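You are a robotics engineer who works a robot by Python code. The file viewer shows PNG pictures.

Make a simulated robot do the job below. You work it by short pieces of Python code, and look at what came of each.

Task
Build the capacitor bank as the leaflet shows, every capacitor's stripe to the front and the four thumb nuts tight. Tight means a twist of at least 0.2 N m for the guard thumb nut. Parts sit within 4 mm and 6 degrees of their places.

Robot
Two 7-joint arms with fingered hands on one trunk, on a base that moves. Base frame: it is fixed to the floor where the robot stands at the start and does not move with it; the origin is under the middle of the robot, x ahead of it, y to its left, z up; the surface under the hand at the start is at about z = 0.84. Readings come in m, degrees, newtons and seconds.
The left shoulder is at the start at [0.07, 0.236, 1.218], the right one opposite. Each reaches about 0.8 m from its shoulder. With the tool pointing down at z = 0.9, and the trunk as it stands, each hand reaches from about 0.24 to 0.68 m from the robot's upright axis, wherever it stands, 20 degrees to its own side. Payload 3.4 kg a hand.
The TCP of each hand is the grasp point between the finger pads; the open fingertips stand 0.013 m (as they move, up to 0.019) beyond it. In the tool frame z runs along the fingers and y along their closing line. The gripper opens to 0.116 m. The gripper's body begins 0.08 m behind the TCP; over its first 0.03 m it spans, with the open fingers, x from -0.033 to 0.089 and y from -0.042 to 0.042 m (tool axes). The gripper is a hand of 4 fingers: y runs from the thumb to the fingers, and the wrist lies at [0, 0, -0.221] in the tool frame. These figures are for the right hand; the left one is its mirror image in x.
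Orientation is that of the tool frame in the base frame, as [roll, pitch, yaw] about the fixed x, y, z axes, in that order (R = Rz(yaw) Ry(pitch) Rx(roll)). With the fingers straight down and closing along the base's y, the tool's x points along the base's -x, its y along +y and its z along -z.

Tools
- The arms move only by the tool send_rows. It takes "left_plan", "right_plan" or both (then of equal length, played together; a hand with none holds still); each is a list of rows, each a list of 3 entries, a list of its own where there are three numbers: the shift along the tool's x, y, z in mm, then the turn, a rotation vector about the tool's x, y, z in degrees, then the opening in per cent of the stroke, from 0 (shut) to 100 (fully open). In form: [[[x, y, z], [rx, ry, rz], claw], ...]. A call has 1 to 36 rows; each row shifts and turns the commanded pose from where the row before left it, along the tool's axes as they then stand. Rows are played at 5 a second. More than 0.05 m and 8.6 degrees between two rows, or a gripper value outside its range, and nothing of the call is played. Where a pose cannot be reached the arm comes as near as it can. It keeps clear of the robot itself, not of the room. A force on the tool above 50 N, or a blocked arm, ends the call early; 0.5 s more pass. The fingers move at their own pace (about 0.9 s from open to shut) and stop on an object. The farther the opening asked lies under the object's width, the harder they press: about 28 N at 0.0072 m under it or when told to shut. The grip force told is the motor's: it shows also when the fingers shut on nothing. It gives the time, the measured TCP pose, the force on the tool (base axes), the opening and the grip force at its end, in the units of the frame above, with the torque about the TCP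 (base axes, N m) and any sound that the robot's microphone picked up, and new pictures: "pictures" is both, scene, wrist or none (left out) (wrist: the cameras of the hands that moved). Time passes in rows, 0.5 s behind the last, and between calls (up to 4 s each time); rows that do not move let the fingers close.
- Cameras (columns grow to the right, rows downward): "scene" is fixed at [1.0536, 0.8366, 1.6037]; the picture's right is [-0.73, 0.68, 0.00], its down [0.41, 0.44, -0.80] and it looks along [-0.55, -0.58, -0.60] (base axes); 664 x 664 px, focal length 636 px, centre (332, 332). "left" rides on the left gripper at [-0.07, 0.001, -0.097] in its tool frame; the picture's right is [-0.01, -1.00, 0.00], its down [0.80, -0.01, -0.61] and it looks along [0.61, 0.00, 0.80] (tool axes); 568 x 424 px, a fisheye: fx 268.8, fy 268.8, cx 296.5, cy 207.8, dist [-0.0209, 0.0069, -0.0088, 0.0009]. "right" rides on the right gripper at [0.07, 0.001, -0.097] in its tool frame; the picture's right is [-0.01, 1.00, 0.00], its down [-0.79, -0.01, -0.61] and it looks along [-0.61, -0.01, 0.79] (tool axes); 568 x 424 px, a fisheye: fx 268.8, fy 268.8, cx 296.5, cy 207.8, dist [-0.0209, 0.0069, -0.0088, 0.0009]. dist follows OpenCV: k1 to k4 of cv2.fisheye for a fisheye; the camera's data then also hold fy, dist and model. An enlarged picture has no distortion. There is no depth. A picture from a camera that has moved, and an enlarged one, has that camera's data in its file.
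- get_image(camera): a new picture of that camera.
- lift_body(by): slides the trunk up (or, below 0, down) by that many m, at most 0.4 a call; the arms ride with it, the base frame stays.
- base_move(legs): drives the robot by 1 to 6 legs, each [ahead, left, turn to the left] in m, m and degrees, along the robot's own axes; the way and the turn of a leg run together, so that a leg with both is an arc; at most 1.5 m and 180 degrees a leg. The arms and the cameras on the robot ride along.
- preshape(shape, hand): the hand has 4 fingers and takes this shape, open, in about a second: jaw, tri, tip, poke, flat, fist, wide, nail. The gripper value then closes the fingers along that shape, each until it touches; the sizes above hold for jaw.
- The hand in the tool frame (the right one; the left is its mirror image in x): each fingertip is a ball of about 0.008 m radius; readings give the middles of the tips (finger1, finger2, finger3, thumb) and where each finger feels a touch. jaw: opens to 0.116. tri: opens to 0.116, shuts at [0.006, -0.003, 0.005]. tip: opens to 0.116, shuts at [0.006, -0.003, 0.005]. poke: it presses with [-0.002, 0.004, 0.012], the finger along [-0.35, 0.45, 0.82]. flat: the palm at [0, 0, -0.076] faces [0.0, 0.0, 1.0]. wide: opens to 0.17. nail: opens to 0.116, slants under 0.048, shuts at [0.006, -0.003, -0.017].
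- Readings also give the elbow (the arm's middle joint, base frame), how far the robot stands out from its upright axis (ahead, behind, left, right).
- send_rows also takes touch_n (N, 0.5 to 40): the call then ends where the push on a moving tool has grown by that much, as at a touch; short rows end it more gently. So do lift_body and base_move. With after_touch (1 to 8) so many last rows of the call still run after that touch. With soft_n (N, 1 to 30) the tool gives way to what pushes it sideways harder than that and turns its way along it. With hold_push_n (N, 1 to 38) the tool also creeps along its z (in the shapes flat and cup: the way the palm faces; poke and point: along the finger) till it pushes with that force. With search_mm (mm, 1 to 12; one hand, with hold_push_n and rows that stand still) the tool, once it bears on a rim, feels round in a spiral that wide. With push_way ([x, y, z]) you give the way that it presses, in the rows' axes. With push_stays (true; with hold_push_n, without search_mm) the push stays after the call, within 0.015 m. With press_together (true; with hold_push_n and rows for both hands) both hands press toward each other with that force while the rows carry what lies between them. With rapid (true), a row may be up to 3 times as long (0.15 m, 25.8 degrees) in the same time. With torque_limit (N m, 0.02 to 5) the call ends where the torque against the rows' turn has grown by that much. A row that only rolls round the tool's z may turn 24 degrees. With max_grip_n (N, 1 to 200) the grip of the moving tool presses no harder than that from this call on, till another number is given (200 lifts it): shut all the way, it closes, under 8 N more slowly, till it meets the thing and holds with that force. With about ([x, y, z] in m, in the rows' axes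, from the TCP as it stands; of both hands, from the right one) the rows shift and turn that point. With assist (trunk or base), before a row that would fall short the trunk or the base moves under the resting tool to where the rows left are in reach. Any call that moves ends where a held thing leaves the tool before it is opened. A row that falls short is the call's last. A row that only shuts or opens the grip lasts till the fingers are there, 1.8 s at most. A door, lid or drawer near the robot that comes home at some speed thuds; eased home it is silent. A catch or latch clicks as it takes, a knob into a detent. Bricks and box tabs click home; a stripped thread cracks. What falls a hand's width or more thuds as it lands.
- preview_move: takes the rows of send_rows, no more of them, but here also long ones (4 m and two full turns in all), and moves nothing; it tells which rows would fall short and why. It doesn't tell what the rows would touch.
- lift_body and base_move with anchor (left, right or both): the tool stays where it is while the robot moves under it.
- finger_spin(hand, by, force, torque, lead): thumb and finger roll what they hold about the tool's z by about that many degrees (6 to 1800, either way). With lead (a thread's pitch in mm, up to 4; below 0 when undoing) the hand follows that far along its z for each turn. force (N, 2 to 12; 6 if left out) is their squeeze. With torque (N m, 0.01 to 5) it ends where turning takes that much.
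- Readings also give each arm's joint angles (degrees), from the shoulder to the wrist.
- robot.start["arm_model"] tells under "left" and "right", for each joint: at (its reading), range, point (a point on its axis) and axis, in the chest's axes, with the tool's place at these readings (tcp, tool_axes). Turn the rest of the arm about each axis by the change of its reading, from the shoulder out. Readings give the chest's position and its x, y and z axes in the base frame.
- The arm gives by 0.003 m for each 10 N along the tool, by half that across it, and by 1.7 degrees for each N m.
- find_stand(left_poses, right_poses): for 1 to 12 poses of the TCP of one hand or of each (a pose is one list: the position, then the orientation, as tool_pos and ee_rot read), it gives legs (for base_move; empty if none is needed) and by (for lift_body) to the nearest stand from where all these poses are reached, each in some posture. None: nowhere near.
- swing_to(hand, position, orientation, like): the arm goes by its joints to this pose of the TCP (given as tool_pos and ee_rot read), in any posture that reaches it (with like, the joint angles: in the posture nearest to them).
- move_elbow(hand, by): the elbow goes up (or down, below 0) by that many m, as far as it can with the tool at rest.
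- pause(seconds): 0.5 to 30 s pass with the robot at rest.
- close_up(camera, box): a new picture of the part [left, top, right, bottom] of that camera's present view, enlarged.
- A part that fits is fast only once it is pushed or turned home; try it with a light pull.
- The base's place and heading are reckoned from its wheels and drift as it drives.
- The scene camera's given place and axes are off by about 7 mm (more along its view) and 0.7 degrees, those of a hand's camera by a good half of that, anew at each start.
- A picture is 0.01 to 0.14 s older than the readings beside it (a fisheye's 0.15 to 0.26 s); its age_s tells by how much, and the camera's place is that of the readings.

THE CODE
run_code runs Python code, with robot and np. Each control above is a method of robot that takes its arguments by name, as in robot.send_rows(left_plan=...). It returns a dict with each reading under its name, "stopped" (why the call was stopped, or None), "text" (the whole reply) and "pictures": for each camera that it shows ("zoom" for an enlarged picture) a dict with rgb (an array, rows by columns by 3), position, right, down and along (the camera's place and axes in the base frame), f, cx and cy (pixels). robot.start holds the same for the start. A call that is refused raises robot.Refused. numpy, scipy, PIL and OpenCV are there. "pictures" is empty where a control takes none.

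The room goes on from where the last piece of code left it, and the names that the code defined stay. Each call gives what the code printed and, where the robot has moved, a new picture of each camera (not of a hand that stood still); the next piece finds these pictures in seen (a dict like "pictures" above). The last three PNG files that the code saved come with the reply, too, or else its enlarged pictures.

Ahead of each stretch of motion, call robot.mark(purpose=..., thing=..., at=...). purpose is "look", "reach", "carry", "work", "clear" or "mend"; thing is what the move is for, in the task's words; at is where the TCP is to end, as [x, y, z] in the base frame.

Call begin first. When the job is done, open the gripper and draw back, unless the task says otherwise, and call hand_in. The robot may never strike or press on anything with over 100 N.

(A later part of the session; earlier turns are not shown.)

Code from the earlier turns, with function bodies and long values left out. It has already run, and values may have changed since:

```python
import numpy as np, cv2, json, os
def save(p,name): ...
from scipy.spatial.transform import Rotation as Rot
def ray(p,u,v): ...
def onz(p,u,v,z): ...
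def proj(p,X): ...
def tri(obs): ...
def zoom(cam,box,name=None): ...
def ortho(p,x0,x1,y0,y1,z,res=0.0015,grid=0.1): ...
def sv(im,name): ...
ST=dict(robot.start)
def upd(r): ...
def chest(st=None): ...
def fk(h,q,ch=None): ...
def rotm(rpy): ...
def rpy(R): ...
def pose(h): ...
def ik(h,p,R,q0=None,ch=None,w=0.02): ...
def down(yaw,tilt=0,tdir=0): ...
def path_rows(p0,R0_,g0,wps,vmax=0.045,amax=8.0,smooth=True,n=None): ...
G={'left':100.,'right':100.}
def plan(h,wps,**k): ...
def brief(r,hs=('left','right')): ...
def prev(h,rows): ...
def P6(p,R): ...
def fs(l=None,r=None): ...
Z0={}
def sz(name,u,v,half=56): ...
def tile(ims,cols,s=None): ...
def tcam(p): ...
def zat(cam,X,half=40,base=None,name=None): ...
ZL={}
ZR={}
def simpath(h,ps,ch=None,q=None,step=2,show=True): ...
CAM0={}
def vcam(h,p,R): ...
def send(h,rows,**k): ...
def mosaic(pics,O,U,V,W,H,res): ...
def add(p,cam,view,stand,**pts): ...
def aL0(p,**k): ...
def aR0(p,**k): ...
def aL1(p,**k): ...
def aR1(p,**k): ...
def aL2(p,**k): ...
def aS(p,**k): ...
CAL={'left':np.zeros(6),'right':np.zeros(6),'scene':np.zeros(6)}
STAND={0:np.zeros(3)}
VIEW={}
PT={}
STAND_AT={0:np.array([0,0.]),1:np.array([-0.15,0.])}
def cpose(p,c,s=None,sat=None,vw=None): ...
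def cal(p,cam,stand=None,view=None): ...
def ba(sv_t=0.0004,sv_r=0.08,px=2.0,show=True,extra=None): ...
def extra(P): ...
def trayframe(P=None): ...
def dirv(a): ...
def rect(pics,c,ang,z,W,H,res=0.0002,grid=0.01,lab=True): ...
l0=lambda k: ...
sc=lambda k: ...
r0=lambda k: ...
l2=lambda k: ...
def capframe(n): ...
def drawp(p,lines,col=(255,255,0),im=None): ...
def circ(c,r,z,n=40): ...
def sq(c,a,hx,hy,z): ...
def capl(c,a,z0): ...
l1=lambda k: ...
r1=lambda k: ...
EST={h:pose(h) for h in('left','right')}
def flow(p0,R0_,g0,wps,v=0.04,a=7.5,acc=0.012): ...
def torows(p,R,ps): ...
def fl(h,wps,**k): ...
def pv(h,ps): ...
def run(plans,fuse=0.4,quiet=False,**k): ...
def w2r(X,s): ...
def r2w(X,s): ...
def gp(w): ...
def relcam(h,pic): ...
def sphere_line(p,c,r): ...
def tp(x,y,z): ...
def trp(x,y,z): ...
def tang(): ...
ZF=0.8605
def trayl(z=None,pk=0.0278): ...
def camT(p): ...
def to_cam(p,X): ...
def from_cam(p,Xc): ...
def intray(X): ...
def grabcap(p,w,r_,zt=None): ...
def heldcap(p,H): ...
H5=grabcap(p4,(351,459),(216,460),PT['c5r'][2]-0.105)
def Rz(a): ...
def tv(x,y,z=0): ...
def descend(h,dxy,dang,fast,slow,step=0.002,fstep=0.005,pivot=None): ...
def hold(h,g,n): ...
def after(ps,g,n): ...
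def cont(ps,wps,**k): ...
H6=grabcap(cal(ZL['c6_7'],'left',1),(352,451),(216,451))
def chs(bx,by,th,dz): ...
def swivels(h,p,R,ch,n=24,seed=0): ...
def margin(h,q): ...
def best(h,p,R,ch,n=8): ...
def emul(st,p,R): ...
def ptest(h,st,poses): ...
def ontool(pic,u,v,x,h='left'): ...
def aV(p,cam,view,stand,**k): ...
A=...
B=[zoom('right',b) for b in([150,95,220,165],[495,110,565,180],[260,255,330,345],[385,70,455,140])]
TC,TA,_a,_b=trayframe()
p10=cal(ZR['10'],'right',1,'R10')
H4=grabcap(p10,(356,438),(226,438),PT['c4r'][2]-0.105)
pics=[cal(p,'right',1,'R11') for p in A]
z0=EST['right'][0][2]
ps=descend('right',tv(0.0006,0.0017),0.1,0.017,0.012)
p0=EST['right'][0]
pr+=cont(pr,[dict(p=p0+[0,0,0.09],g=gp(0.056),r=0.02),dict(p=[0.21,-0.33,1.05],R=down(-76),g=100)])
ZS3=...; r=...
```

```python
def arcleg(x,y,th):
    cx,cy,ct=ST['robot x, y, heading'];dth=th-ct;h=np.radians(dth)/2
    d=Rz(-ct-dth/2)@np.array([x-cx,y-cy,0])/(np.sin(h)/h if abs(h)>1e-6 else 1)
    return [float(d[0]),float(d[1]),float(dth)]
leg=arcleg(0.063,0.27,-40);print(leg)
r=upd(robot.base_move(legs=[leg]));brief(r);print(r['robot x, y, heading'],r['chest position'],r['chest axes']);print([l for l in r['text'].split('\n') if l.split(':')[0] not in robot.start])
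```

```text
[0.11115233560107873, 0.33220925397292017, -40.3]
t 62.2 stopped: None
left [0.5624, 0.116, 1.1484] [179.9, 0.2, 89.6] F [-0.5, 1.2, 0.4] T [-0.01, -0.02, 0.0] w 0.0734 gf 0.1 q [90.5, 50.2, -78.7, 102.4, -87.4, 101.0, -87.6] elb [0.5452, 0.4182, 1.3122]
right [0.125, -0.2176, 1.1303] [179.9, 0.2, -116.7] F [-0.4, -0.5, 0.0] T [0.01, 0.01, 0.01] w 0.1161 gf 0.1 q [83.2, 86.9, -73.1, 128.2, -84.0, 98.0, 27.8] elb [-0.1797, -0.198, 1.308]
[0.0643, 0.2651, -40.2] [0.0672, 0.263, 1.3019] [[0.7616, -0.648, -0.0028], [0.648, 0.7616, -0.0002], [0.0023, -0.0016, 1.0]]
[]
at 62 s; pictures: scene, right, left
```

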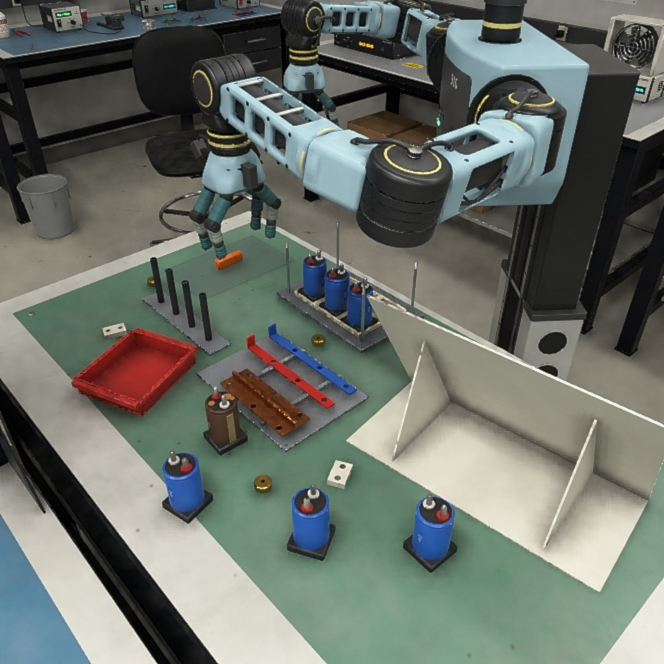

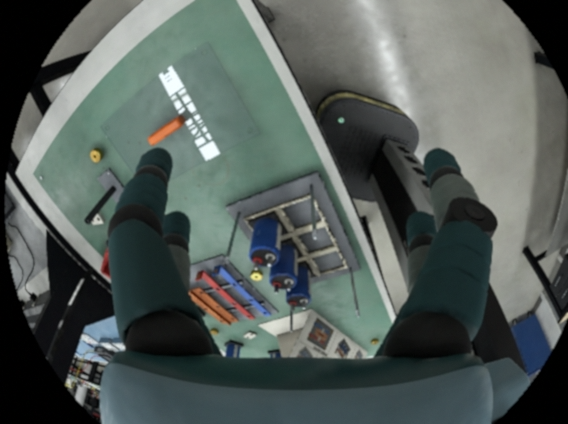

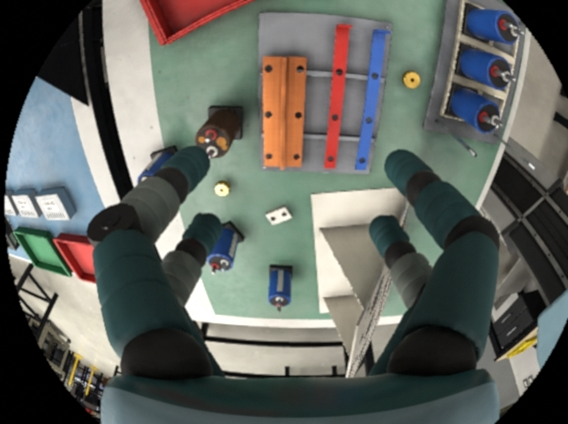

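```python
from scipy import ndimage as ndi
def patch(p,c,z,half,res):
    n=int(round(half/res));g=np.arange(-n,n+1)*res;X,Y=np.meshgrid(-g,-g,indexing='ij')
    P=np.stack([c[0]+X,c[1]+Y,np.full_like(X,z)],-1)
    uv=(proj(p,P.reshape(-1,3)).reshape(X.shape+(2,))-0.5).astype(np.float32)
    return cv2.remap(np.ascontiguousarray(p['rgb']),uv[...,0],uv[...,1],cv2.INTER_CUBIC),g
def findcirc(p,X,r,search,res=None,radii=(1.0,)):
    res=res or r/22
    im,g=patch(p,X,X[2],search+r*max(radii)*1.5,res);f=ndi.gaussian_filter(im.astype(np.float32),(1.2,1.2,0))
    f=np.sqrt(f+4)
    gy=np.gradient(f,axis=0);gx=np.gradient(f,axis=1);n=len(g);best=None
    for k in radii:
        sc_=np.zeros((n,n),np.float32)
        for t in np.linspace(0,2*np.pi,48,endpoint=False):
            d=np.linalg.norm(gy*np.sin(t)+gx*np.cos(t),axis=2)-np.linalg.norm(gy*np.cos(t)-gx*np.sin(t),axis=2)
            d=np.sqrt(np.maximum(d,0)+1e-3)
            M=np.float32([[1,0,-k*r/res*np.cos(t)],[0,1,-k*r/res*np.sin(t)]]);sc_+=cv2.warpAffine(d.astype(np.float32),M,(n,n))
        sc_=ndi.gaussian_filter(sc_,0.8)/48
        m=(g[:,None]**2+g[None,:]**2)<=search**2;s2=np.where(m,sc_,0);i,j=np.unravel_index(s2.argmax(),s2.shape)
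        if best is None or s2[i,j]>best[0]:
            di=0.5*(sc_[i-1,j]-sc_[i+1,j])/(sc_[i-1,j]-2*sc_[i,j]+sc_[i+1,j]-1e-9);dj=0.5*(sc_[i,j-1]-sc_[i,j+1])/(sc_[i,j-1]-2*sc_[i,j]+sc_[i,j+1]-1e-9)
            best=(float(s2[i,j]),i+np.clip(di,-1,1),j+np.clip(dj,-1,1),k)
    s,i,j,k=best;Y=np.array([X[0]-(g[0]+i*res),X[1]-(g[0]+j*res),X[2]])
    sz=190;sh=cv2.resize(im,(sz,sz),interpolation=cv2.INTER_CUBIC);q=sz/n
    cv2.circle(sh,(int(((j+.5)*q-.5)*16),int(((i+.5)*q-.5)*16)),int(k*r/res*q*16),(255,0,255),1,cv2.LINE_AA,4)
    return Y,s,k*r,sh
def radius_of(n):
    if n[:2] in('Cu','Re','Bl') and n[:3]!='BLr': return 0.0055
    if n.startswith('nut'): return 0.003
    if n[0]=='S': return 0.0036
    if n[0]=='b': return 0.005
    if n[0]=='G': return 0.004
    return 0.002
def look(cam,view,stand,names,search=0.004,base=None,X=None,half=None,out='za.png',radii=(0.9,1.0,1.1)):
    base=base or robot.get_image(camera=cam)['pictures'][cam];bc=cal(base,cam,stand,view);res={};shs=[]
    for n in names:
        P=PT[n] if X is None or n not in X else X[n];u,v=proj(bc,P);H,W=base['rgb'].shape[:2]
        if not(3<u<W-3 and 3<v<H-3): print(n,'out of view');continue
        hf=half or (55 if cam=='scene' else 36);l=int(np.clip(u-hf,0,W-2*hf));t=int(np.clip(v-hf,0,H-2*hf));z=zoom(cam,[l,t,l+2*hf,t+2*hf])
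        zc_=cal(z,cam,stand,view);Y,s,rr,sh=findcirc(zc_,P,radius_of(n),search,radii=radii)
        res[n]=(z,proj(zc_,Y),Y,s);cv2.putText(sh,f'{n} {s:.2f}',(2,12),0,0.45,(255,255,0),1);shs.append(sh)
        print(n,'off mm',((Y-P)[:2]*1000).round(1),'score',round(s,2),'r',round(rr*1000,2))
    if shs: sv(tile(shs,min(6,len(shs))),out)
    return res
def accept(res,cam,view,stand,skip=()):
    for n,(z,uv,Y,s) in res.items():
        if n not in skip: add(z,cam,view,stand,**{n:tuple(uv)})
STAND[3]=STAND[1].copy();STAND_AT[3]=np.array([0.064,0.265]);SD=3
EST={h:pose(h) for h in EST}
L12=robot.get_image(camera='left')['pictures']['left'];print(L12['position'],seen['left']['position'])
res12=look('left','L12',3,['CuF1','CuF2','CuN1','CuN2','CuN3','Red1','Red2','Red3','Blue1','Blue2','Blue3','nutA','nutB','b1n','b1f'],search=0.010,base=L12)
```

```text
[0.5629 0.0477 1.2464] [0.5629 0.0477 1.2464]
CuF1 off mm [ 3.3 -3.8] score 1.37 r 5.5
CuF2 off mm [ 2.7 -3.6] score 1.5 r 5.5
CuN1 off mm [ 3.3 -3.5] score 1.31 r 5.5
CuN2 off mm [ 2.7 -3.5] score 1.35 r 5.5
CuN3 off mm [ 2.6 -3.3] score 1.29 r 5.5
Red1 off mm [ 3.1 -3.3] score 1.02 r 5.5
Red2 off mm [ 2.8 -3.3] score 1.04 r 4.95
Red3 off mm [ 2.5 -3.4] score 1.1 r 4.95
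Blue1 off mm [ 2.9 -3. ] score 1.04 r 5.5
Blue2 off mm [ 2.5 -2.8] score 1.01 r 5.5
Blue3 off mm [ 2.1 -2.9] score 1.07 r 5.5
nutA off mm [ 3.5 -4.7] score 1.57 r 3.0
nutB off mm [ 2.  -2.6] score 1.25 r 3.3
b1n off mm [ 4.1 -3.5] score 1.42 r 5.0
b1f off mm [ 4.4 -3.6] score 1.46 r 5.0
at 62 s; pictures: za.png
```

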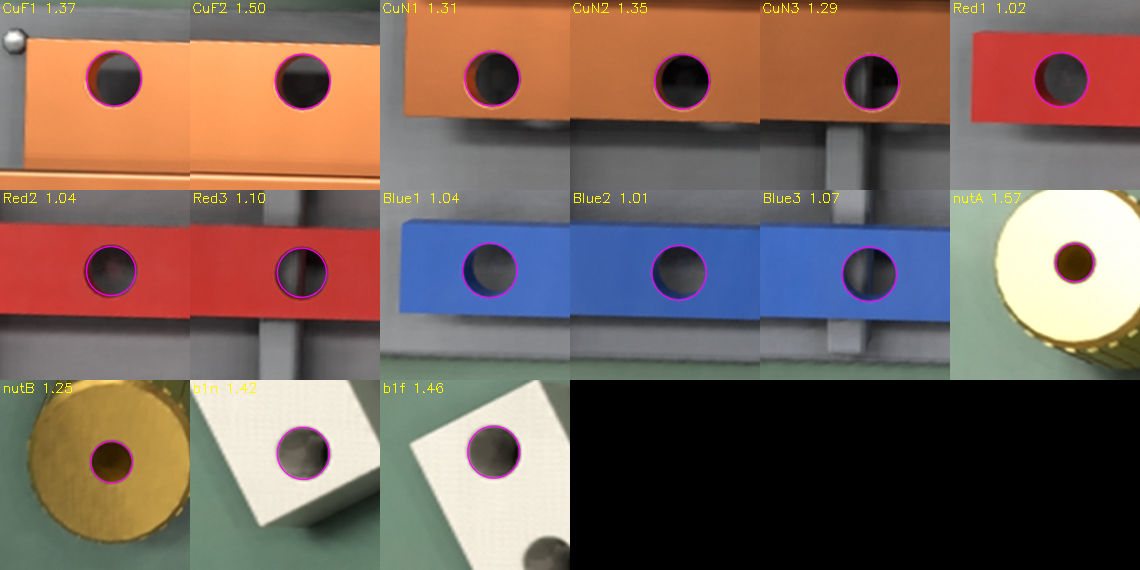

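```python
accept(res12,'left','L12',3)
for n,(kw,kr) in dict(c1=((257,132),(330,176)),c2=((346,122),(308,204)),c3=((319,123),(402,191))).items(): aS(Z0[n],**{n+'w':kw,n+'r':kr})
aS(ZS3,BRr=(208,176),BRw=(261,151),BMr=(342,254),BMw=(396,230),BLr=(482,338),BLw=(536,312))
PT['BRr']=onz(cal(ZS3,'scene'),208,176,PT['BMr'][2]);PT['BRw']=onz(cal(ZS3,'scene'),261,151,PT['BMr'][2])
import time;t0=time.time();ba(extra=extra,sv_t=0.0008,sv_r=0.12,show=False);print(time.time()-t0,STAND[3])
res=look('left','L12',3,['c2w','c2r','c3w','c3r','BLr','BLw','BMr','BMw','BRr','BRw','PBL','PFL'],search=0.004,base=L12)
```

```text
2.7272818088531494 [-0.0011  0.0016  0.0058]
c2w off mm [ 0.8 -0.9] score 0.92 r 2.0
c2r off mm [ 0.7 -0.8] score 0.8 r 2.0
c3w off mm [ 1.  -0.5] score 0.56 r 2.0
c3r off mm [ 1.3 -0.5] score 0.32 r 1.8
BLr off mm [3.3 0.8] score 0.47 r 2.2
BLw off mm [3.2 0.8] score 0.37 r 2.2
BMr off mm [-0.6  0. ] score 0.6 r 2.0
BMw off mm [-0.7 -0.1] score 0.55 r 2.0
BRr off mm [-2.  -2.4] score 0.78 r 2.0
BRw off mm [-1.1 -1. ] score 0.64 r 2.0
PBL off mm [-0.7  0.3] score 0.35 r 2.0
PFL off mm [ 2.7 -0.4] score 0.48 r 1.8
at 62 s; pictures: za.png
```

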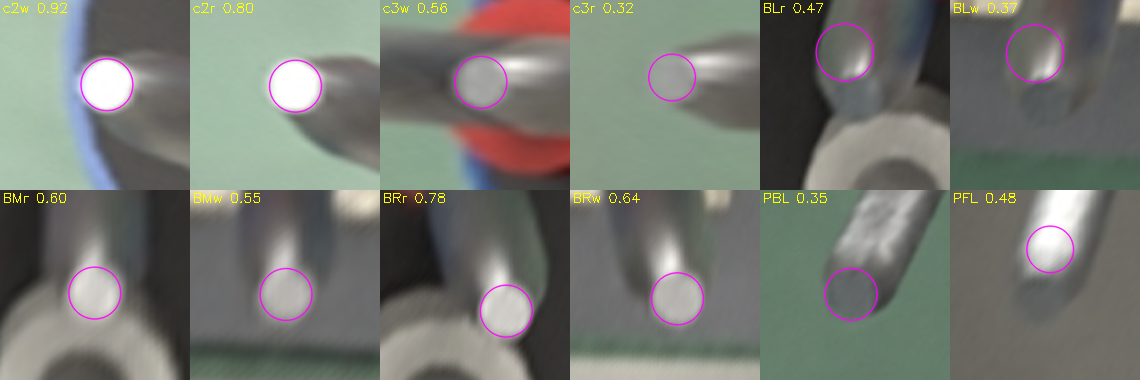

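```python
accept(res,'left','L12',3,skip=('BLr','BLw','PFL'))
def extra(P):
    r=[]
    def eq(ns,s=0.0003):
        ns=[n for n in ns if n in P]
        if len(ns)>1:
            z=np.array([P[n][2] for n in ns]); r.extend((z-z.mean())/s)
    eq(['nutA','nutB','nutC','nutD']);eq(['PBL','PBR','PFL','PFR']);eq(['c4r','c4w','c5r','c5w','c6r','c6w','c1r','c1w','c2r','c2w','c3r','c3w']);eq(['S1','S2','S3','S4'])
    eq(['Blue1','Blue2','Blue3','Red1','Red2','Red3','CuF1','CuF2','CuF3','CuN1','CuN2','CuN3']);eq(['GFL','GFR','GNR','GNL']);eq(['b1n','b1f','b2n','b2f'])
    eq([a+b for a in('BL','BM','BR','FL','FM','FR') for b in 'rw'])
    for a,b in (('Blue1','Blue3'),('Red1','Red3'),('CuN1','CuN3')): r.append((np.linalg.norm(P[a]-P[b])-0.14)/0.0005)
    return np.array(r)
def BA(show=False):
    global TC,TA
    ba(extra=extra,sv_t=0.0008,sv_r=0.12,show=show);TC,TA,_a,_b=trayframe()
BA(True)
for n,(kw,kr) in dict(c1=((257,132),(330,176))).items():
    PT[n+'w']=onz(sc(n),*kw,PT['c2r'][2]);PT[n+'r']=onz(sc(n),*kr,PT['c2r'][2])
ZT=float(PT['c2r'][2]-0.105)
def sang(): return np.degrees(STAND[SD][2])
c1,a1=capframe('c1');cr=w2r(c1,SD);print(cr,a1,ZT)
pl=fl('left',[dict(p=[cr[0]-0.01,cr[1]-0.005,1.04],R=down(a1-sang()+85),r=0.04),dict(p=[cr[0],cr[1],0.985],R=down(a1-sang()+90),g=gp(0.075))])
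if pv('left',pl+cont(pl,[dict(p=[cr[0],cr[1],0.917])])):
    r=run({'left':pl})
    STAND[4]=STAND[3].copy();STAND_AT[4]=STAND_AT[3];SD=4
    res=look('left','L13',4,['c1w','c1r','nutA','CuF1','CuF2','CuN1','CuN2','Red1','Blue1','Blue2','Red2','b1n','b1f'],search=0.006)
```

```text
rms px 0.8212026281594277 bad []
left [ 0.1 -3.7  2.1] [-0.42  0.39 -0.15] sd [0.6 1.2 1.3] [0.08 0.11 0.1 ]
right [-1.  -0.5 -1.1] [ 0.07  0.06 -0.16] sd [0.9 1.2 1.4] [0.12 0.14 0.12]
scene [-1.2 -1.8 -0.8] [0.44 0.53 0.19] sd [2.8 2.2 2.1] [0.08 0.13 0.09]
stand 1 [2.  1.1] -0.0
stand 2 [-6.3  0.6] -0.04
stand 3 [-1.6  1.6] 0.32
view L4 [-0.3 -0.6 -0.4] [-0.03  0.01  0.  ]
view L7 [ 0.5  0.4 -0.6] [ 0.   -0.02 -0.02]
view L8 [-1.  -0.3 -0.6] [-0.    0.05 -0.09]
view R0 [ 0.1  0.2 -1.3] [-0.    0.03 -0.04]
view R1 [-0.1 -0.4  1. ] [-0.03 -0.11 -0.  ]
view R10 [ 0.7  0.4 -0.7] [ 0.   -0.03 -0.02]
view R11 [-0.8  0.4  2.7] [-0.    0.06  0.01]
view R9 [ 0.1 -0.  -0.5] [-0.01 -0.06  0.07]
[0.7898 0.2489 0.9457] 101.542755276695 0.840685211318893
21 rows; every row is in reach
left err mm [-1.5  1.4  0.5] deg [ 0.    0.   -0.03]
t 66.5 stopped: None
left [0.7883, 0.2503, 0.9855] [180.0, 0.0, -168.8] F [-0.3, -0.1, 0.6] T [0.01, 0.03, -0.06] w 0.0734 gf 0.0 q [74.5, 50.6, -80.8, 50.9, -95.7, 81.6, -38.5] elb [0.5394, 0.4218, 1.2547]
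["left joints allow a turn about the tool's z of: [130.0, -210.0]"]
c1w off mm [-1.3 -0.9] score 1.17 r 2.0
c1r off mm [-1.6 -0.6] score 1.39 r 2.0
nutA off mm [-1.5 -0.6] score 1.6 r 3.3
CuF1 off mm [-2.2 -0.8] score 1.06 r 5.5
CuF2 off mm [-5.8 -2.5] score 0.39 r 4.95
CuN1 off mm [-2.2 -0.8] score 0.61 r 5.5
CuN2 off mm [-2.3 -1.2] score 0.72 r 5.5
Red1 off mm [-2.7 -1. ] score 0.92 r 5.5
Blue1 off mm [-3.2 -1.1] score 0.86 r 5.5
Blue2 off mm [-3.1 -1.1] score 0.86 r 5.5
Red2 off mm [-2.9 -1.1] score 0.93 r 5.5
b1n off mm [3.7 1.4] score 0.42 r 5.5
b1f off mm [-2.  -0.1] score 1.23 r 5.0
at 67 s; pictures: scene, left, za.png
```

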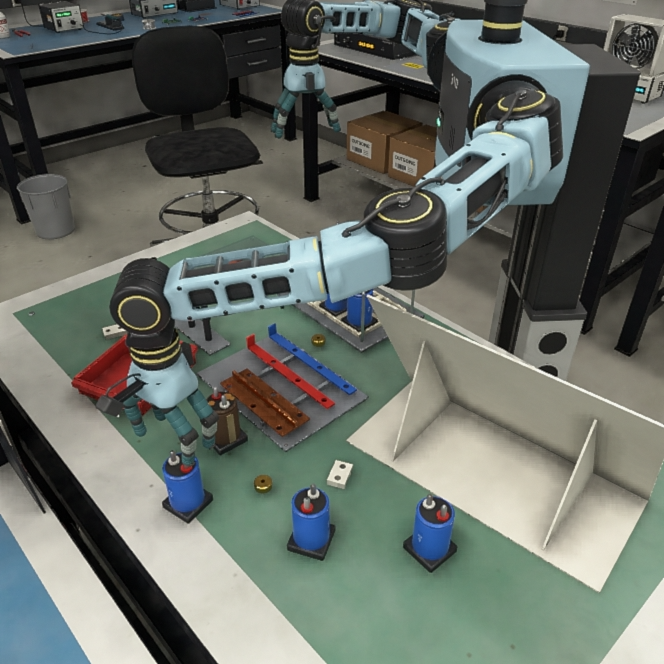

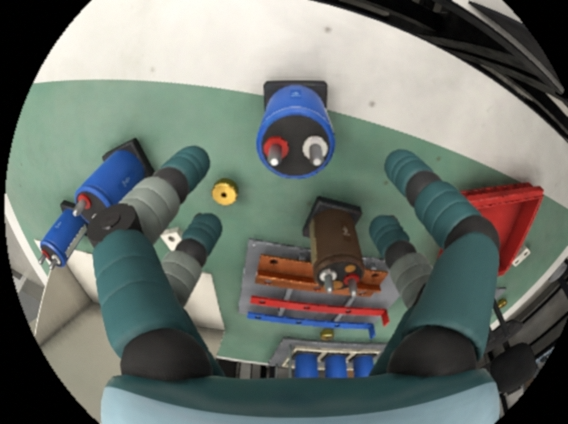

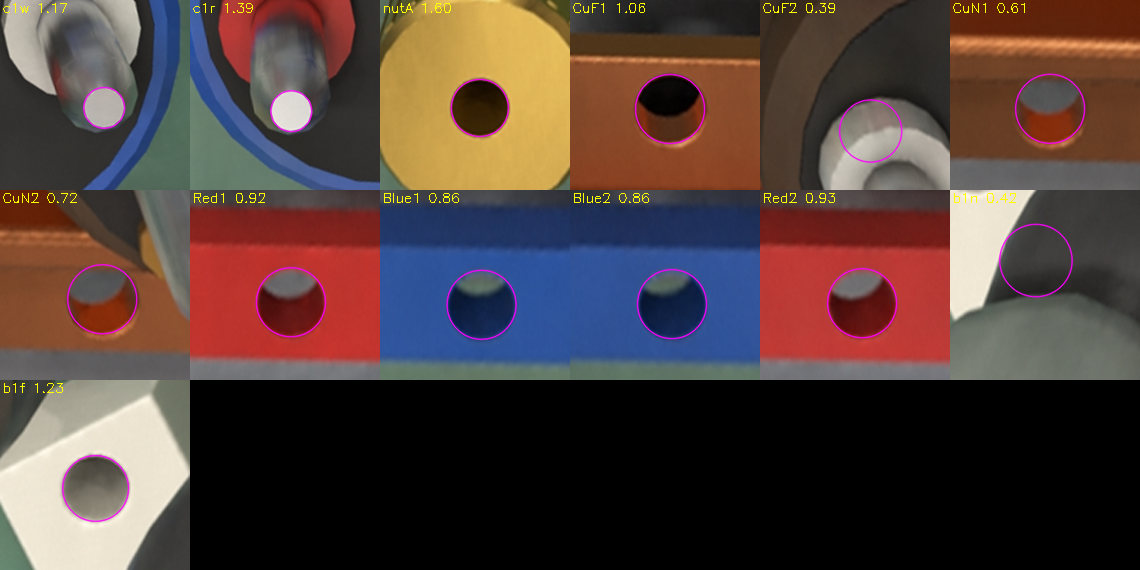

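```python
accept(res,'left','L13',4,skip=('CuF2','b1n','CuF1','CuN1','CuN2'));BA();print(STAND[4],VIEW['L13'])
c1,a1=capframe('c1');cr=w2r(c1,SD);ZT=float(PT['c1r'][2]-0.105);print(cr,a1,ZT,EST['left'][0])
cr=cr-VIEW['L13'][:3]*0.5
pl=fl('left',[dict(p=[cr[0],cr[1],ZT+0.077],R=down(a1-sang()+90),g=gp(0.068))],v=0.025)
r=run({'left':pl+after(pl,gp(0.024),3)},max_grip_n=20)
ZL['14']=zoom('left',[176,60,416,300],'za.png')
```

```text
[-0.0006  0.0022  0.0051] [-0.      0.0001 -0.0004  0.0002 -0.0008 -0.    ]
[0.7888 0.2484 0.9457] 101.99277375197579 0.8407441446444655 [0.7892 0.2495 0.9852]
left err mm [-0.4 -0.1  0.5] deg [0.2  0.04 0.1 ]
t 69.8 stopped: None
left [0.7884, 0.2482, 0.9182] [179.8, 0.0, -168.2] F [0.2, 0.4, -0.3] T [0.01, -0.01, -0.01] w 0.0365 gf 13.6 q [68.2, 44.9, -81.3, 41.7, -95.3, 73.9, -41.6] elb [0.5342, 0.4019, 1.2272]
['left_mean force: [0.0, 0.03, 0.27]', 'left_touch: [[-0.0158, 0.02, 0.0044], [0.0163, 0.0197, 0.0035], [0.0149, -0.0193, 0.0036], [-0.0147, -0.0194, 0.0036]]', 'right_mean force: [-0.08, 0.18, -0.01]', "left joints allow a turn about the tool's z of: [130.0, -210.0]"]
at 70 s; pictures: scene, left, za.png
```

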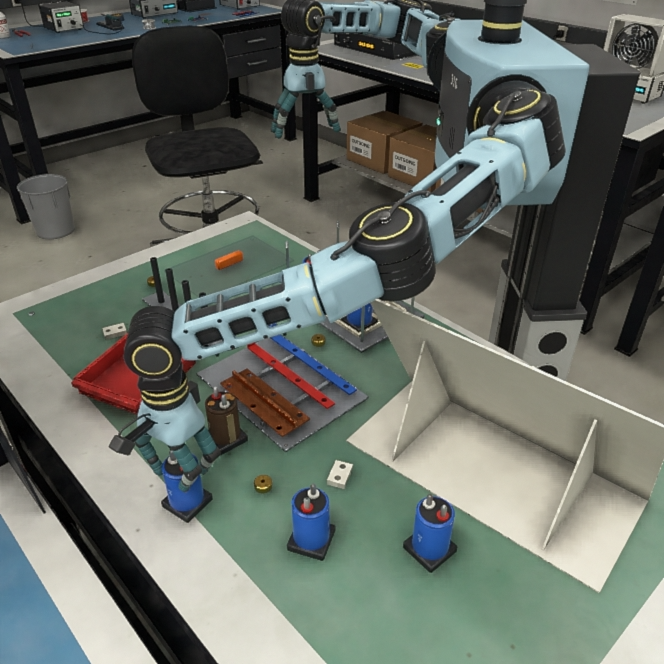

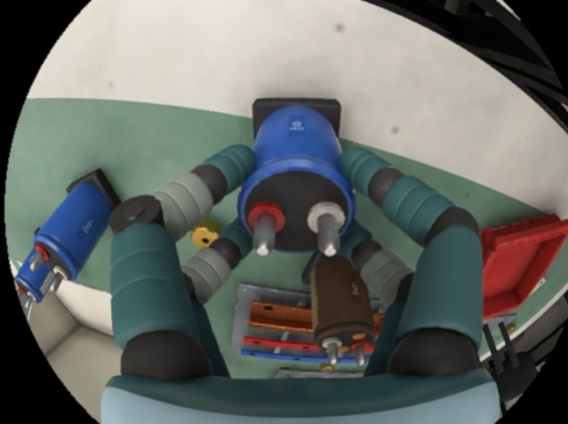

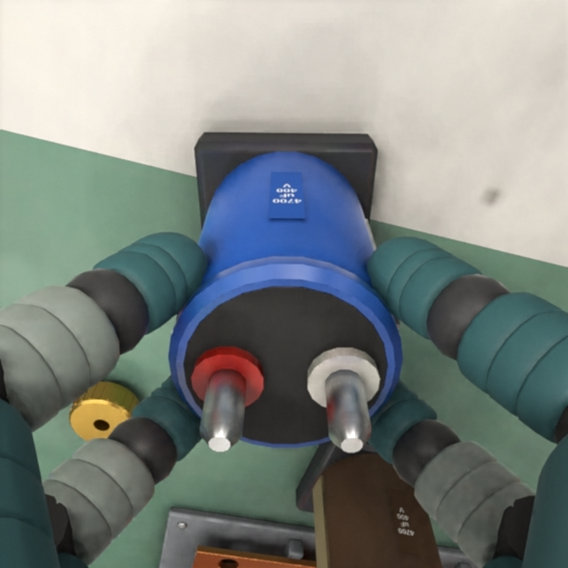

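```python
def carry_front(H,pic,ypk,pre,view):
    f,c,hh=from_cam(pic,H);ah=np.degrees(np.arctan2(*(hh-f)[1::-1]))-sang();rel=rpy(EST['left'][1])[2]-ah;print('rel',rel%360,w2r(f,SD)-EST['left'][0])
    p0=EST['left'][0];yaw=tang()+rel
    return fl('left',[dict(p=[p0[0],p0[1],1.0],r=0.04)]+pre(yaw)+[dict(p=trp(-0.034,ypk,1.06),R=down(yaw),r=0.02),dict(p=trp(-0.034,ypk,0.955),v=0.03)])
aV(ZL['14'],'left','L14',4,c1r=(220,445),c1w=(352,445));BA()
p14=cal(ZL['14'],'left',4,'L14');H1=grabcap(p14,(352,445),(220,445),PT['c1r'][2]-0.105)
pl=carry_front(H1,p14,-0.07,lambda yaw:[dict(p=[0.70,0.19,1.06],R=down(yaw+85),r=0.06),dict(p=trp(0.14,-0.06,1.065),R=down(yaw+8),r=0.05)],'L15')
def hover_views(h,view,names,yc):
    A=[zoom(h,b) for b in([176,60,416,300],[226,10,366,150],[140,10,270,140],[236,50,356,170],[330,40,450,160])]
    base=robot.get_image(camera=h)['pictures'][h]
    res=look(h,view,SD,names,search=0.004,base=base,out='zc.png');save(A[0],'zb.png')
    return A,res
if pv('left',pl):
    robot.mark(purpose='carry',thing='capacitor',at=[float(x) for x in trp(-0.034,-0.07,0.93)])
    r=run({'left':pl})
    A,res=hover_views('left','L15',['PFR','PBR','PFL','PBL','BRr','BRw','BMr','BMw','BLr','BLw'],-0.07)
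    pics=[cal(p,'left',SD) for p in A]
    sv(rect(pics,tp(0,-0.07,0),TA,ZF,0.13,0.16,res=0.00015,grid=0.01),'za.png')
    f,c,a=heldcap(pics[0],H1);print('cam',intray(pics[0]['position']))
```

```text
terminal gap 0.02436 heading 102.79
rel 89.23914413671679 [ 0.     -0.0004 -0.0771]
25 rows; every row is in reach
left err mm [-0.6  1.3 -1.3] deg [-0.01 -0.2  -0.05]
t 76.2 stopped: None
left [0.2165, -0.015, 0.9537] [179.8, 0.0, 86.2] F [-0.6, -0.3, -2.1] T [-0.01, 0.0, 0.0] w 0.0351 gf 20.2 q [74.8, -4.7, -100.3, 94.7, -106.3, 82.6, -41.6] elb [0.4346, 0.1931, 1.2248]
['left_touch: [[-0.0161, 0.0204, 0.0041], [0.0164, 0.018, 0.0025], [0.0157, -0.0197, 0.0035], [-0.0167, -0.0204, 0.003]]', "left joints allow a turn about the tool's z of: [130.0, -230.0]"]
PFR off mm [-1.6 -1.4] score 1.1 r 2.0
PBR off mm [-1.  -1.2] score 1.0 r 2.0
PFL off mm [-3.8 -1.3] score 0.21 r 1.8
PBL off mm [-3.4 -1.5] score 0.11 r 1.8
BRr off mm [ 1.3 -3.9] score 0.22 r 2.2
BRw off mm [-2.5 -1.4] score 0.23 r 1.8
BMr off mm [-0.2 -1.2] score 0.09 r 1.8
BMw off mm [1.  3.9] score 0.26 r 2.2
BLr off mm [ 1.5 -1.4] score 0.21 r 1.8
BLw off mm [-1.5 -1.3] score 1.06 r 2.0
foot [-35.3 -70.2 877. ] tips [-35.5 -70.6 982. ] heading rel tray -0.03
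cam [-0.0353 -0.1418  1.0479]
at 76 s; pictures: scene, left, zc.png, zb.png, za.png
```

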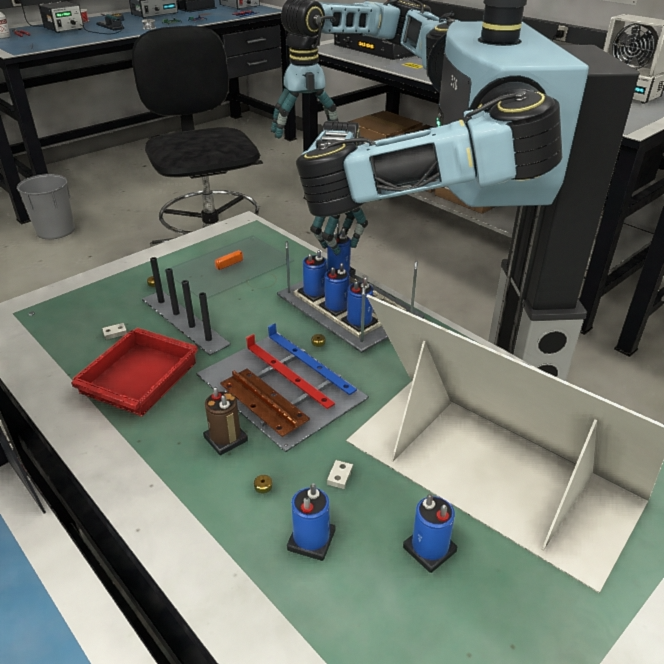

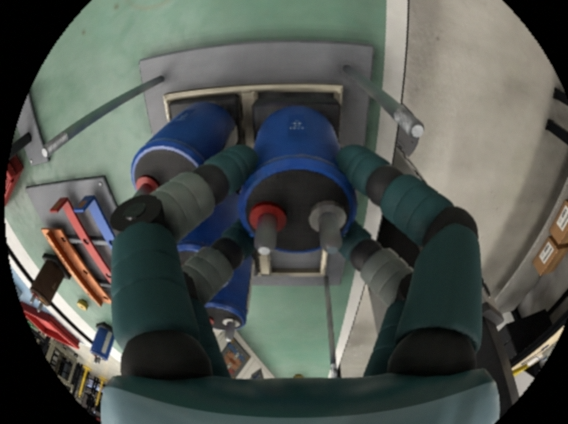

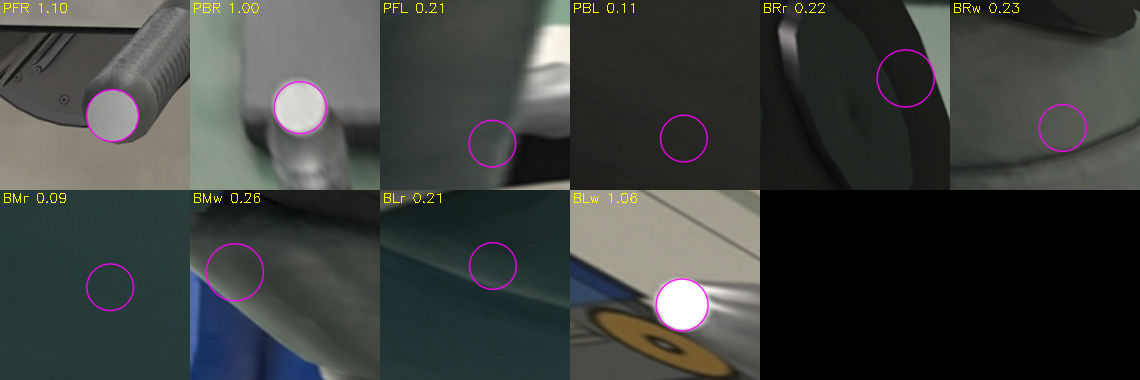

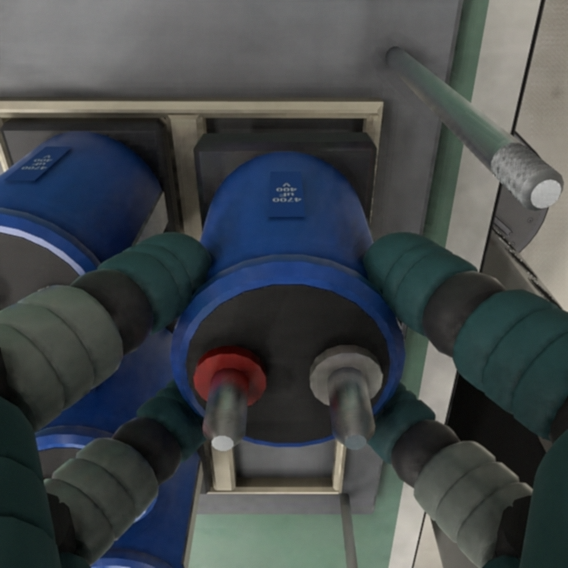

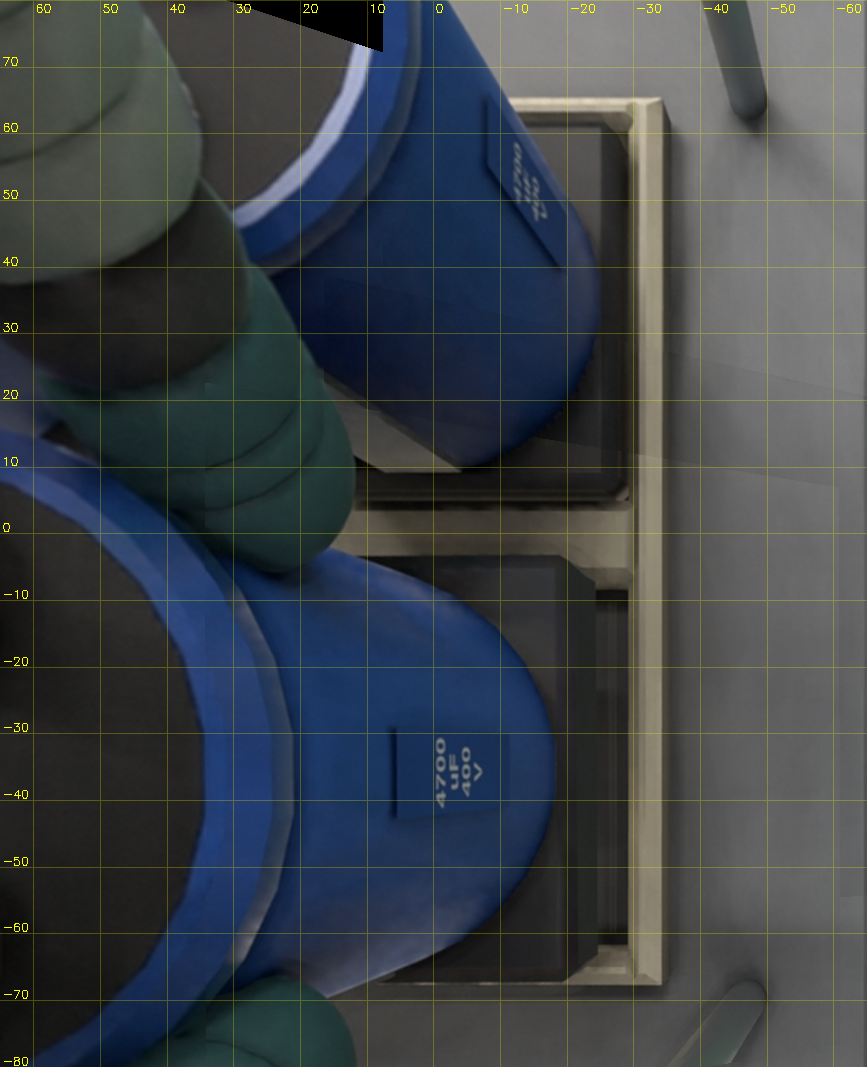

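```python
accept({k:res[k] for k in('PFR','PBR','BLw')},'left','L15',4)
z0=EST['left'][0][2]
ps=descend('left',tv(0,-0.0004),-0.8,0.014,0.012)
r=run({'left':ps},touch_n=5);print('went down',z0-r['left_tool_pos'][2])
zoom('left',[176,60,416,300],'za.png');zoom('right',[230,170,350,290],'zb.png');ZS=zoom('scene',[280,205,392,317],'zc.png')
```

```text
left err mm [-0.3  0.6  0.1] deg [ 0.29 -0.14 -0.13]
t 78.7 stopped: None
left [0.2165, -0.0156, 0.9286] [179.8, -0.3, 85.3] F [-0.3, -0.1, -2.1] T [-0.03, -0.02, -0.02] w 0.0352 gf 20.0 q [72.7, -5.3, -103.0, 92.2, -108.1, 80.0, -43.1] elb [0.4331, 0.1931, 1.2121]
['left_touch: [[-0.0161, 0.0198, 0.0037], [0.0156, 0.018, 0.002], [0.016, -0.0188, 0.0034], [-0.0156, -0.0199, 0.0035]]', "left joints allow a turn about the tool's z of: [130.0, -240.0]"]
went down 0.025880000000000014
at 79 s; pictures: scene, left, za.png, zb.png, zc.png
```

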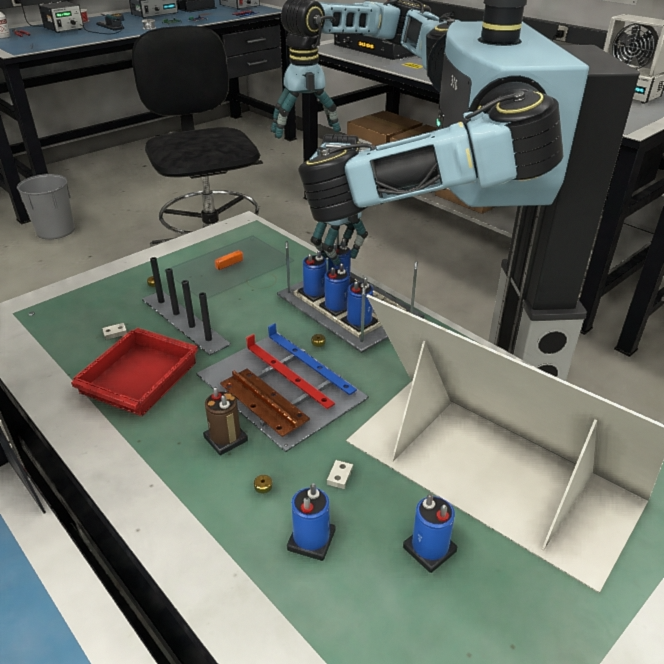

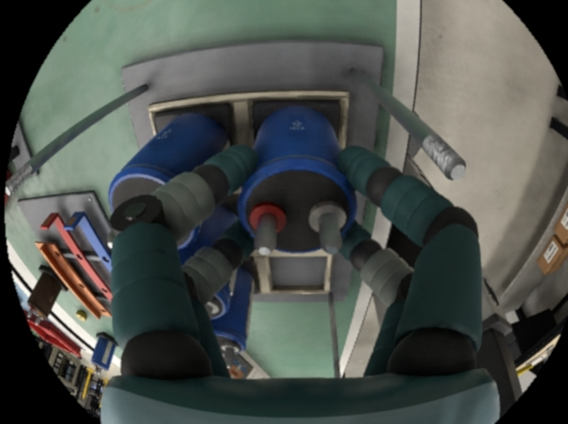

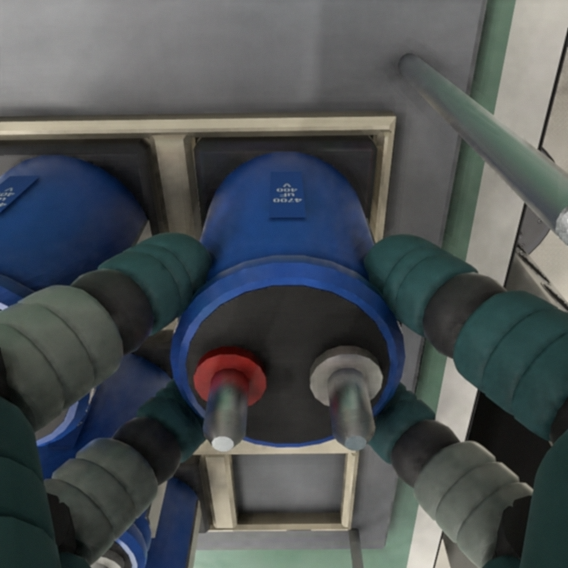

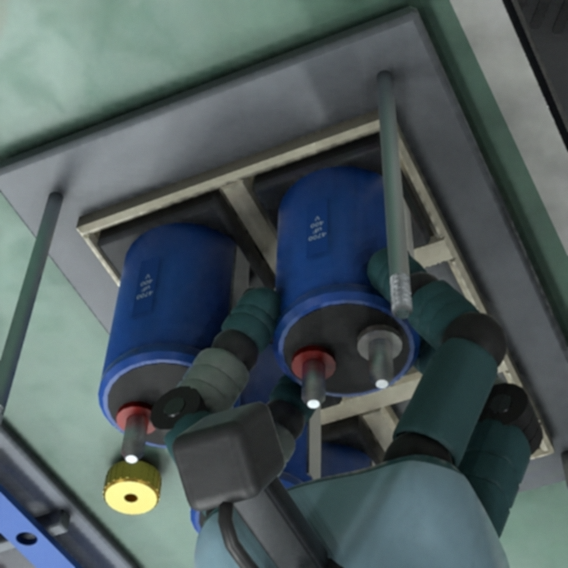

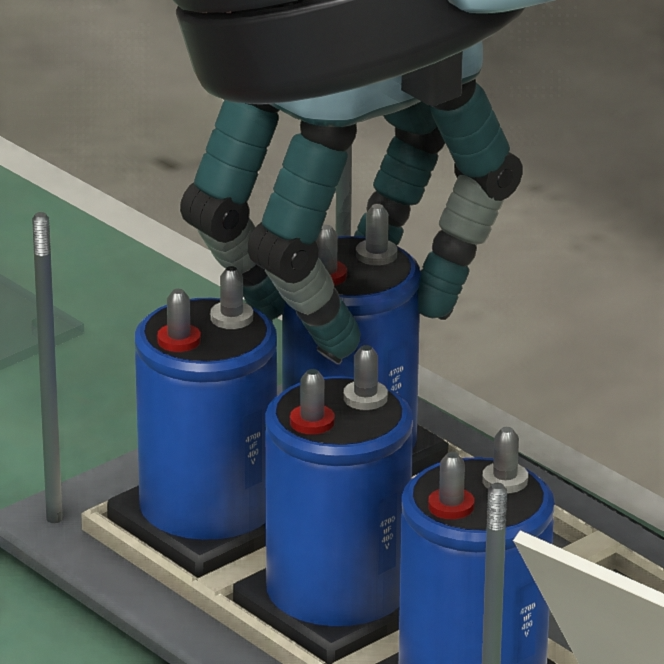

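```python
def release_front(dz=0.001):
    p0=EST['left'][0]-[0,0,dz];R=EST['left'][1]
    pl=[(p0,R,G['left']),(p0,R,gp(0.043)),(p0,R,gp(0.044))]
    return pl,p0
def two_marks(h,pl,zrise,thing1,thing2,tail=(),**k):
    z0=EST[h][0][2];i=next(i for i,q in enumerate(pl) if q[0][2]>z0+zrise)
    robot.mark(purpose='clear',thing=thing1,at=[float(x) for x in pl[i][0]])
    r=run({h:pl[:i+1]},quiet=True,fuse=0)
    if r['stopped']: brief(r);return r
    robot.mark(purpose='reach',thing=thing2,at=[float(x) for x in pl[-1][0]])
    return run({h:pl[i+1:]+list(tail)},**k)
c2,a2=capframe('c2');cr=w2r(c2,SD);y2=a2-sang()+90
pl,p0=release_front()
pl+=cont(pl,[dict(p=p0+[0,0,0.025],g=gp(0.045),r=0.005,v=0.015),dict(p=p0+[0,0,0.11],g=gp(0.055),r=0.04),dict(p=[0.45,0.07,1.06],r=0.08,g=gp(0.07)),dict(p=[0.66,0.27,1.06],R=down(y2-8),r=0.08),dict(p=[cr[0],cr[1],1.035],R=down(y2),g=gp(0.075),r=0.03),dict(p=[cr[0],cr[1],0.99])])
if pv('left',pl):
    r=two_marks('left',pl,0.05,'capacitor','capacitor')
    res=look('left','L16',4,['c2w','c2r','c3w','c3r','nutA','b1n','b1f'],search=0.005)
    ZS4=zoom('scene',[280,215,392,327],'zb.png')
```

```text
27 rows; every row is in reach
left err mm [-0.3 -0.  -2.2] deg [-0.18 -0.09  0.15]
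t 86.3 stopped: None
left [0.7002, 0.4203, 0.9878] [-180.0, 0.2, 117.4] F [0.6, -0.6, -0.8] T [-0.01, -0.01, -0.01] w 0.0736 gf 0.1 q [71.9, 91.6, -88.7, 93.3, -90.5, 73.0, -110.5] elb [0.4612, 0.5963, 1.3016]
["left joints allow a turn about the tool's z of: [60.0, -280.0]"]
c2w off mm [-2.4  0.4] score 0.7 r 2.0
c2r off mm [-2.2  0.5] score 0.88 r 2.0
c3w off mm [-2.9  0.9] score 0.51 r 2.0
c3r off mm [-2.6  0.9] score 0.56 r 2.0
nutA off mm [-2.3 -0.8] score 1.44 r 3.3
b1n off mm [-2.9 -0.7] score 1.23 r 5.0
b1f off mm [-2.8 -0.5] score 1.36 r 5.0
at 86 s; pictures: scene, left, za.png, zb.png
```

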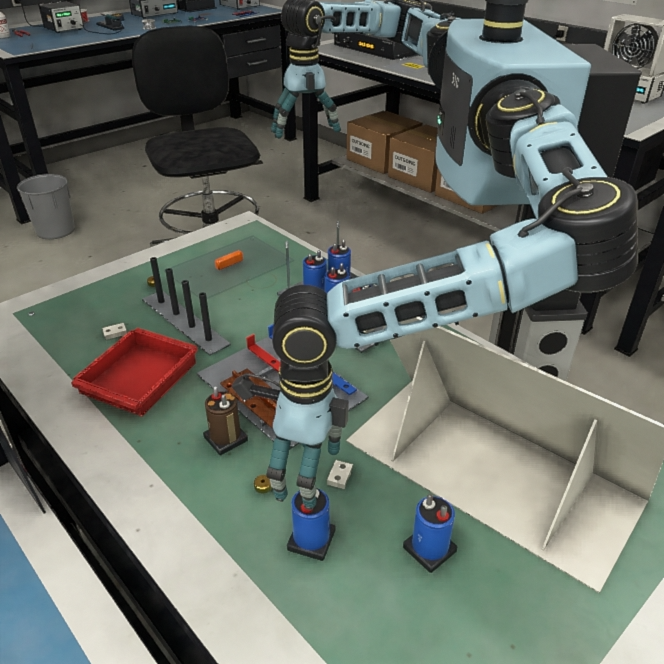

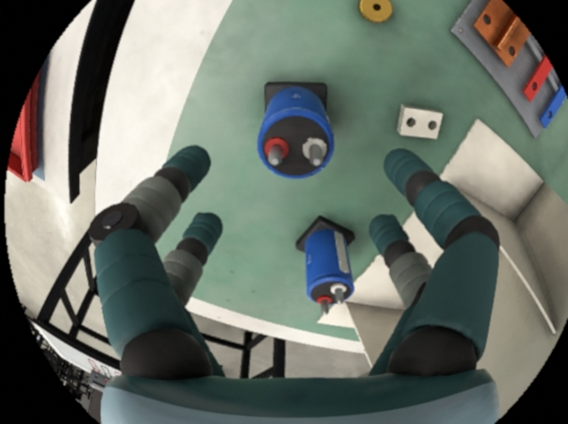

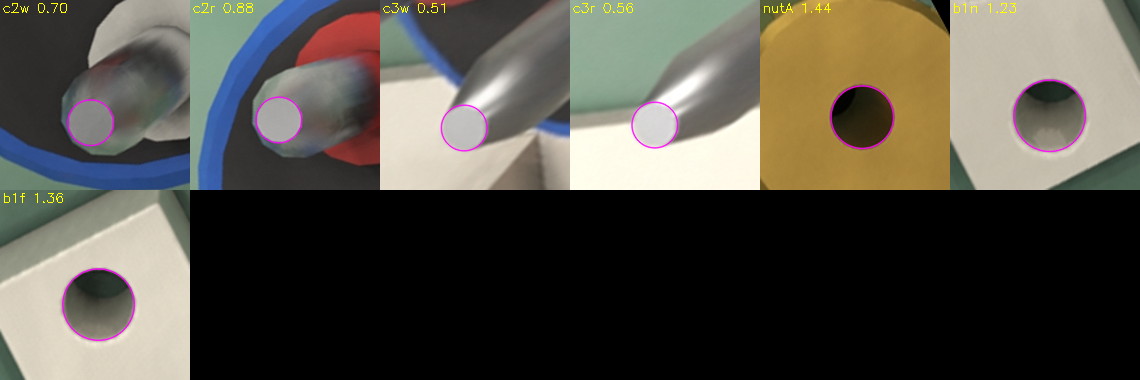

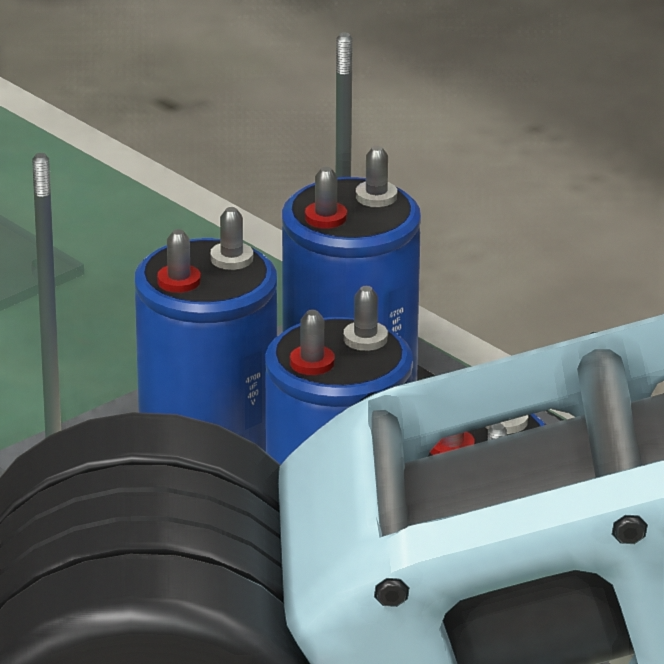

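```python
accept(res,'left','L16',4);BA()
REL={'left':[],'right':[]}
def logrel(h,pic): REL[h].append(relcam(h,pic))
REL['left']+=[CAM0['left']];REL['right']+=[CAM0['right']]
logrel('left',res['c2w'][0]);logrel('right',robot.get_image(camera='right')['pictures']['right'])
def handeye(h):
    t=np.array([-0.07 if h=='left' else 0.07,0.001,-0.097]);n=len(REL[h]);t=(t*4+sum(a for a,b in REL[h]))/(4+n)
    A=Rot.from_matrix([b for a,b in REL[h]]).mean().as_matrix();c=CAL[h]
    return t+A@c[:3],A@Rot.from_rotvec(c[3:]).as_matrix()
def intool(h,pic,X):
    t,A=handeye(h);return to_cam(pic,X)@A.T+t
t,A_=handeye('left')
for H in(H5,H6,H1): print((H@A_.T+t)[:2].round(4))
pc=cal(res['c2w'][0],'left',4,'L16');c2,a2=capframe('c2');d=intool('left',pc,c2);e=intool('left',pc,PT['c2r'])-intool('left',pc,PT['c2w']);print(d,np.degrees(np.arctan2(e[0],e[1])))
p,R=EST['left'];tg=p+R@d;tg[2]=tg[2]-0.105+0.077;print(tg,w2r(c2,4))
tg[2]=0.5*tg[2]+0.5*(ZT+0.077)
pl=fl('left',[dict(p=tg,R=down(a2-sang()+90),g=gp(0.068))],v=0.025)
r=run({'left':pl+after(pl,gp(0.024),3)},max_grip_n=20)
ZL['17']=zoom('left',[176,60,416,300],'za.png');logrel('left',ZL['17'])
```

```text
[[-0.001   0.0005  0.0734]
 [-0.0011  0.0001 -0.0316]]
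[[ 0.0001 -0.0001  0.076 ]
 [-0.0004  0.     -0.029 ]]
[[ 0.0004 -0.0004  0.0778]
 [-0.0001 -0.0003 -0.0271]]
[ 0.001  -0.0001  0.0429] -0.028239451163715457
[0.6999 0.4211 0.9182] [0.6993 0.4209 0.9458]
left err mm [ 0.3  1.1 -2.6] deg [-0.09  0.18 -0.19]
t 88.9 stopped: None
left [0.7002, 0.4222, 0.9154] [-179.8, 0.0, 117.2] F [0.3, 0.7, 0.8] T [-0.02, -0.03, -0.02] w 0.0341 gf 13.7 q [64.7, 85.9, -93.1, 86.8, -90.2, 61.7, -111.3] elb [0.481, 0.578, 1.2829]
['left_mean force: [0.41, -0.04, 0.16]', 'left_touch: [[-0.0151, 0.0204, 0.0039], [0.0159, 0.0196, 0.005], [0.015, -0.019, 0.0048], [-0.0161, -0.0194, 0.0039]]', 'right_mean force: [0.12, 0.14, -0.23]', "left joints allow a turn about the tool's z of: [60.0, -280.0]"]
at 89 s; pictures: scene, left, za.png
```

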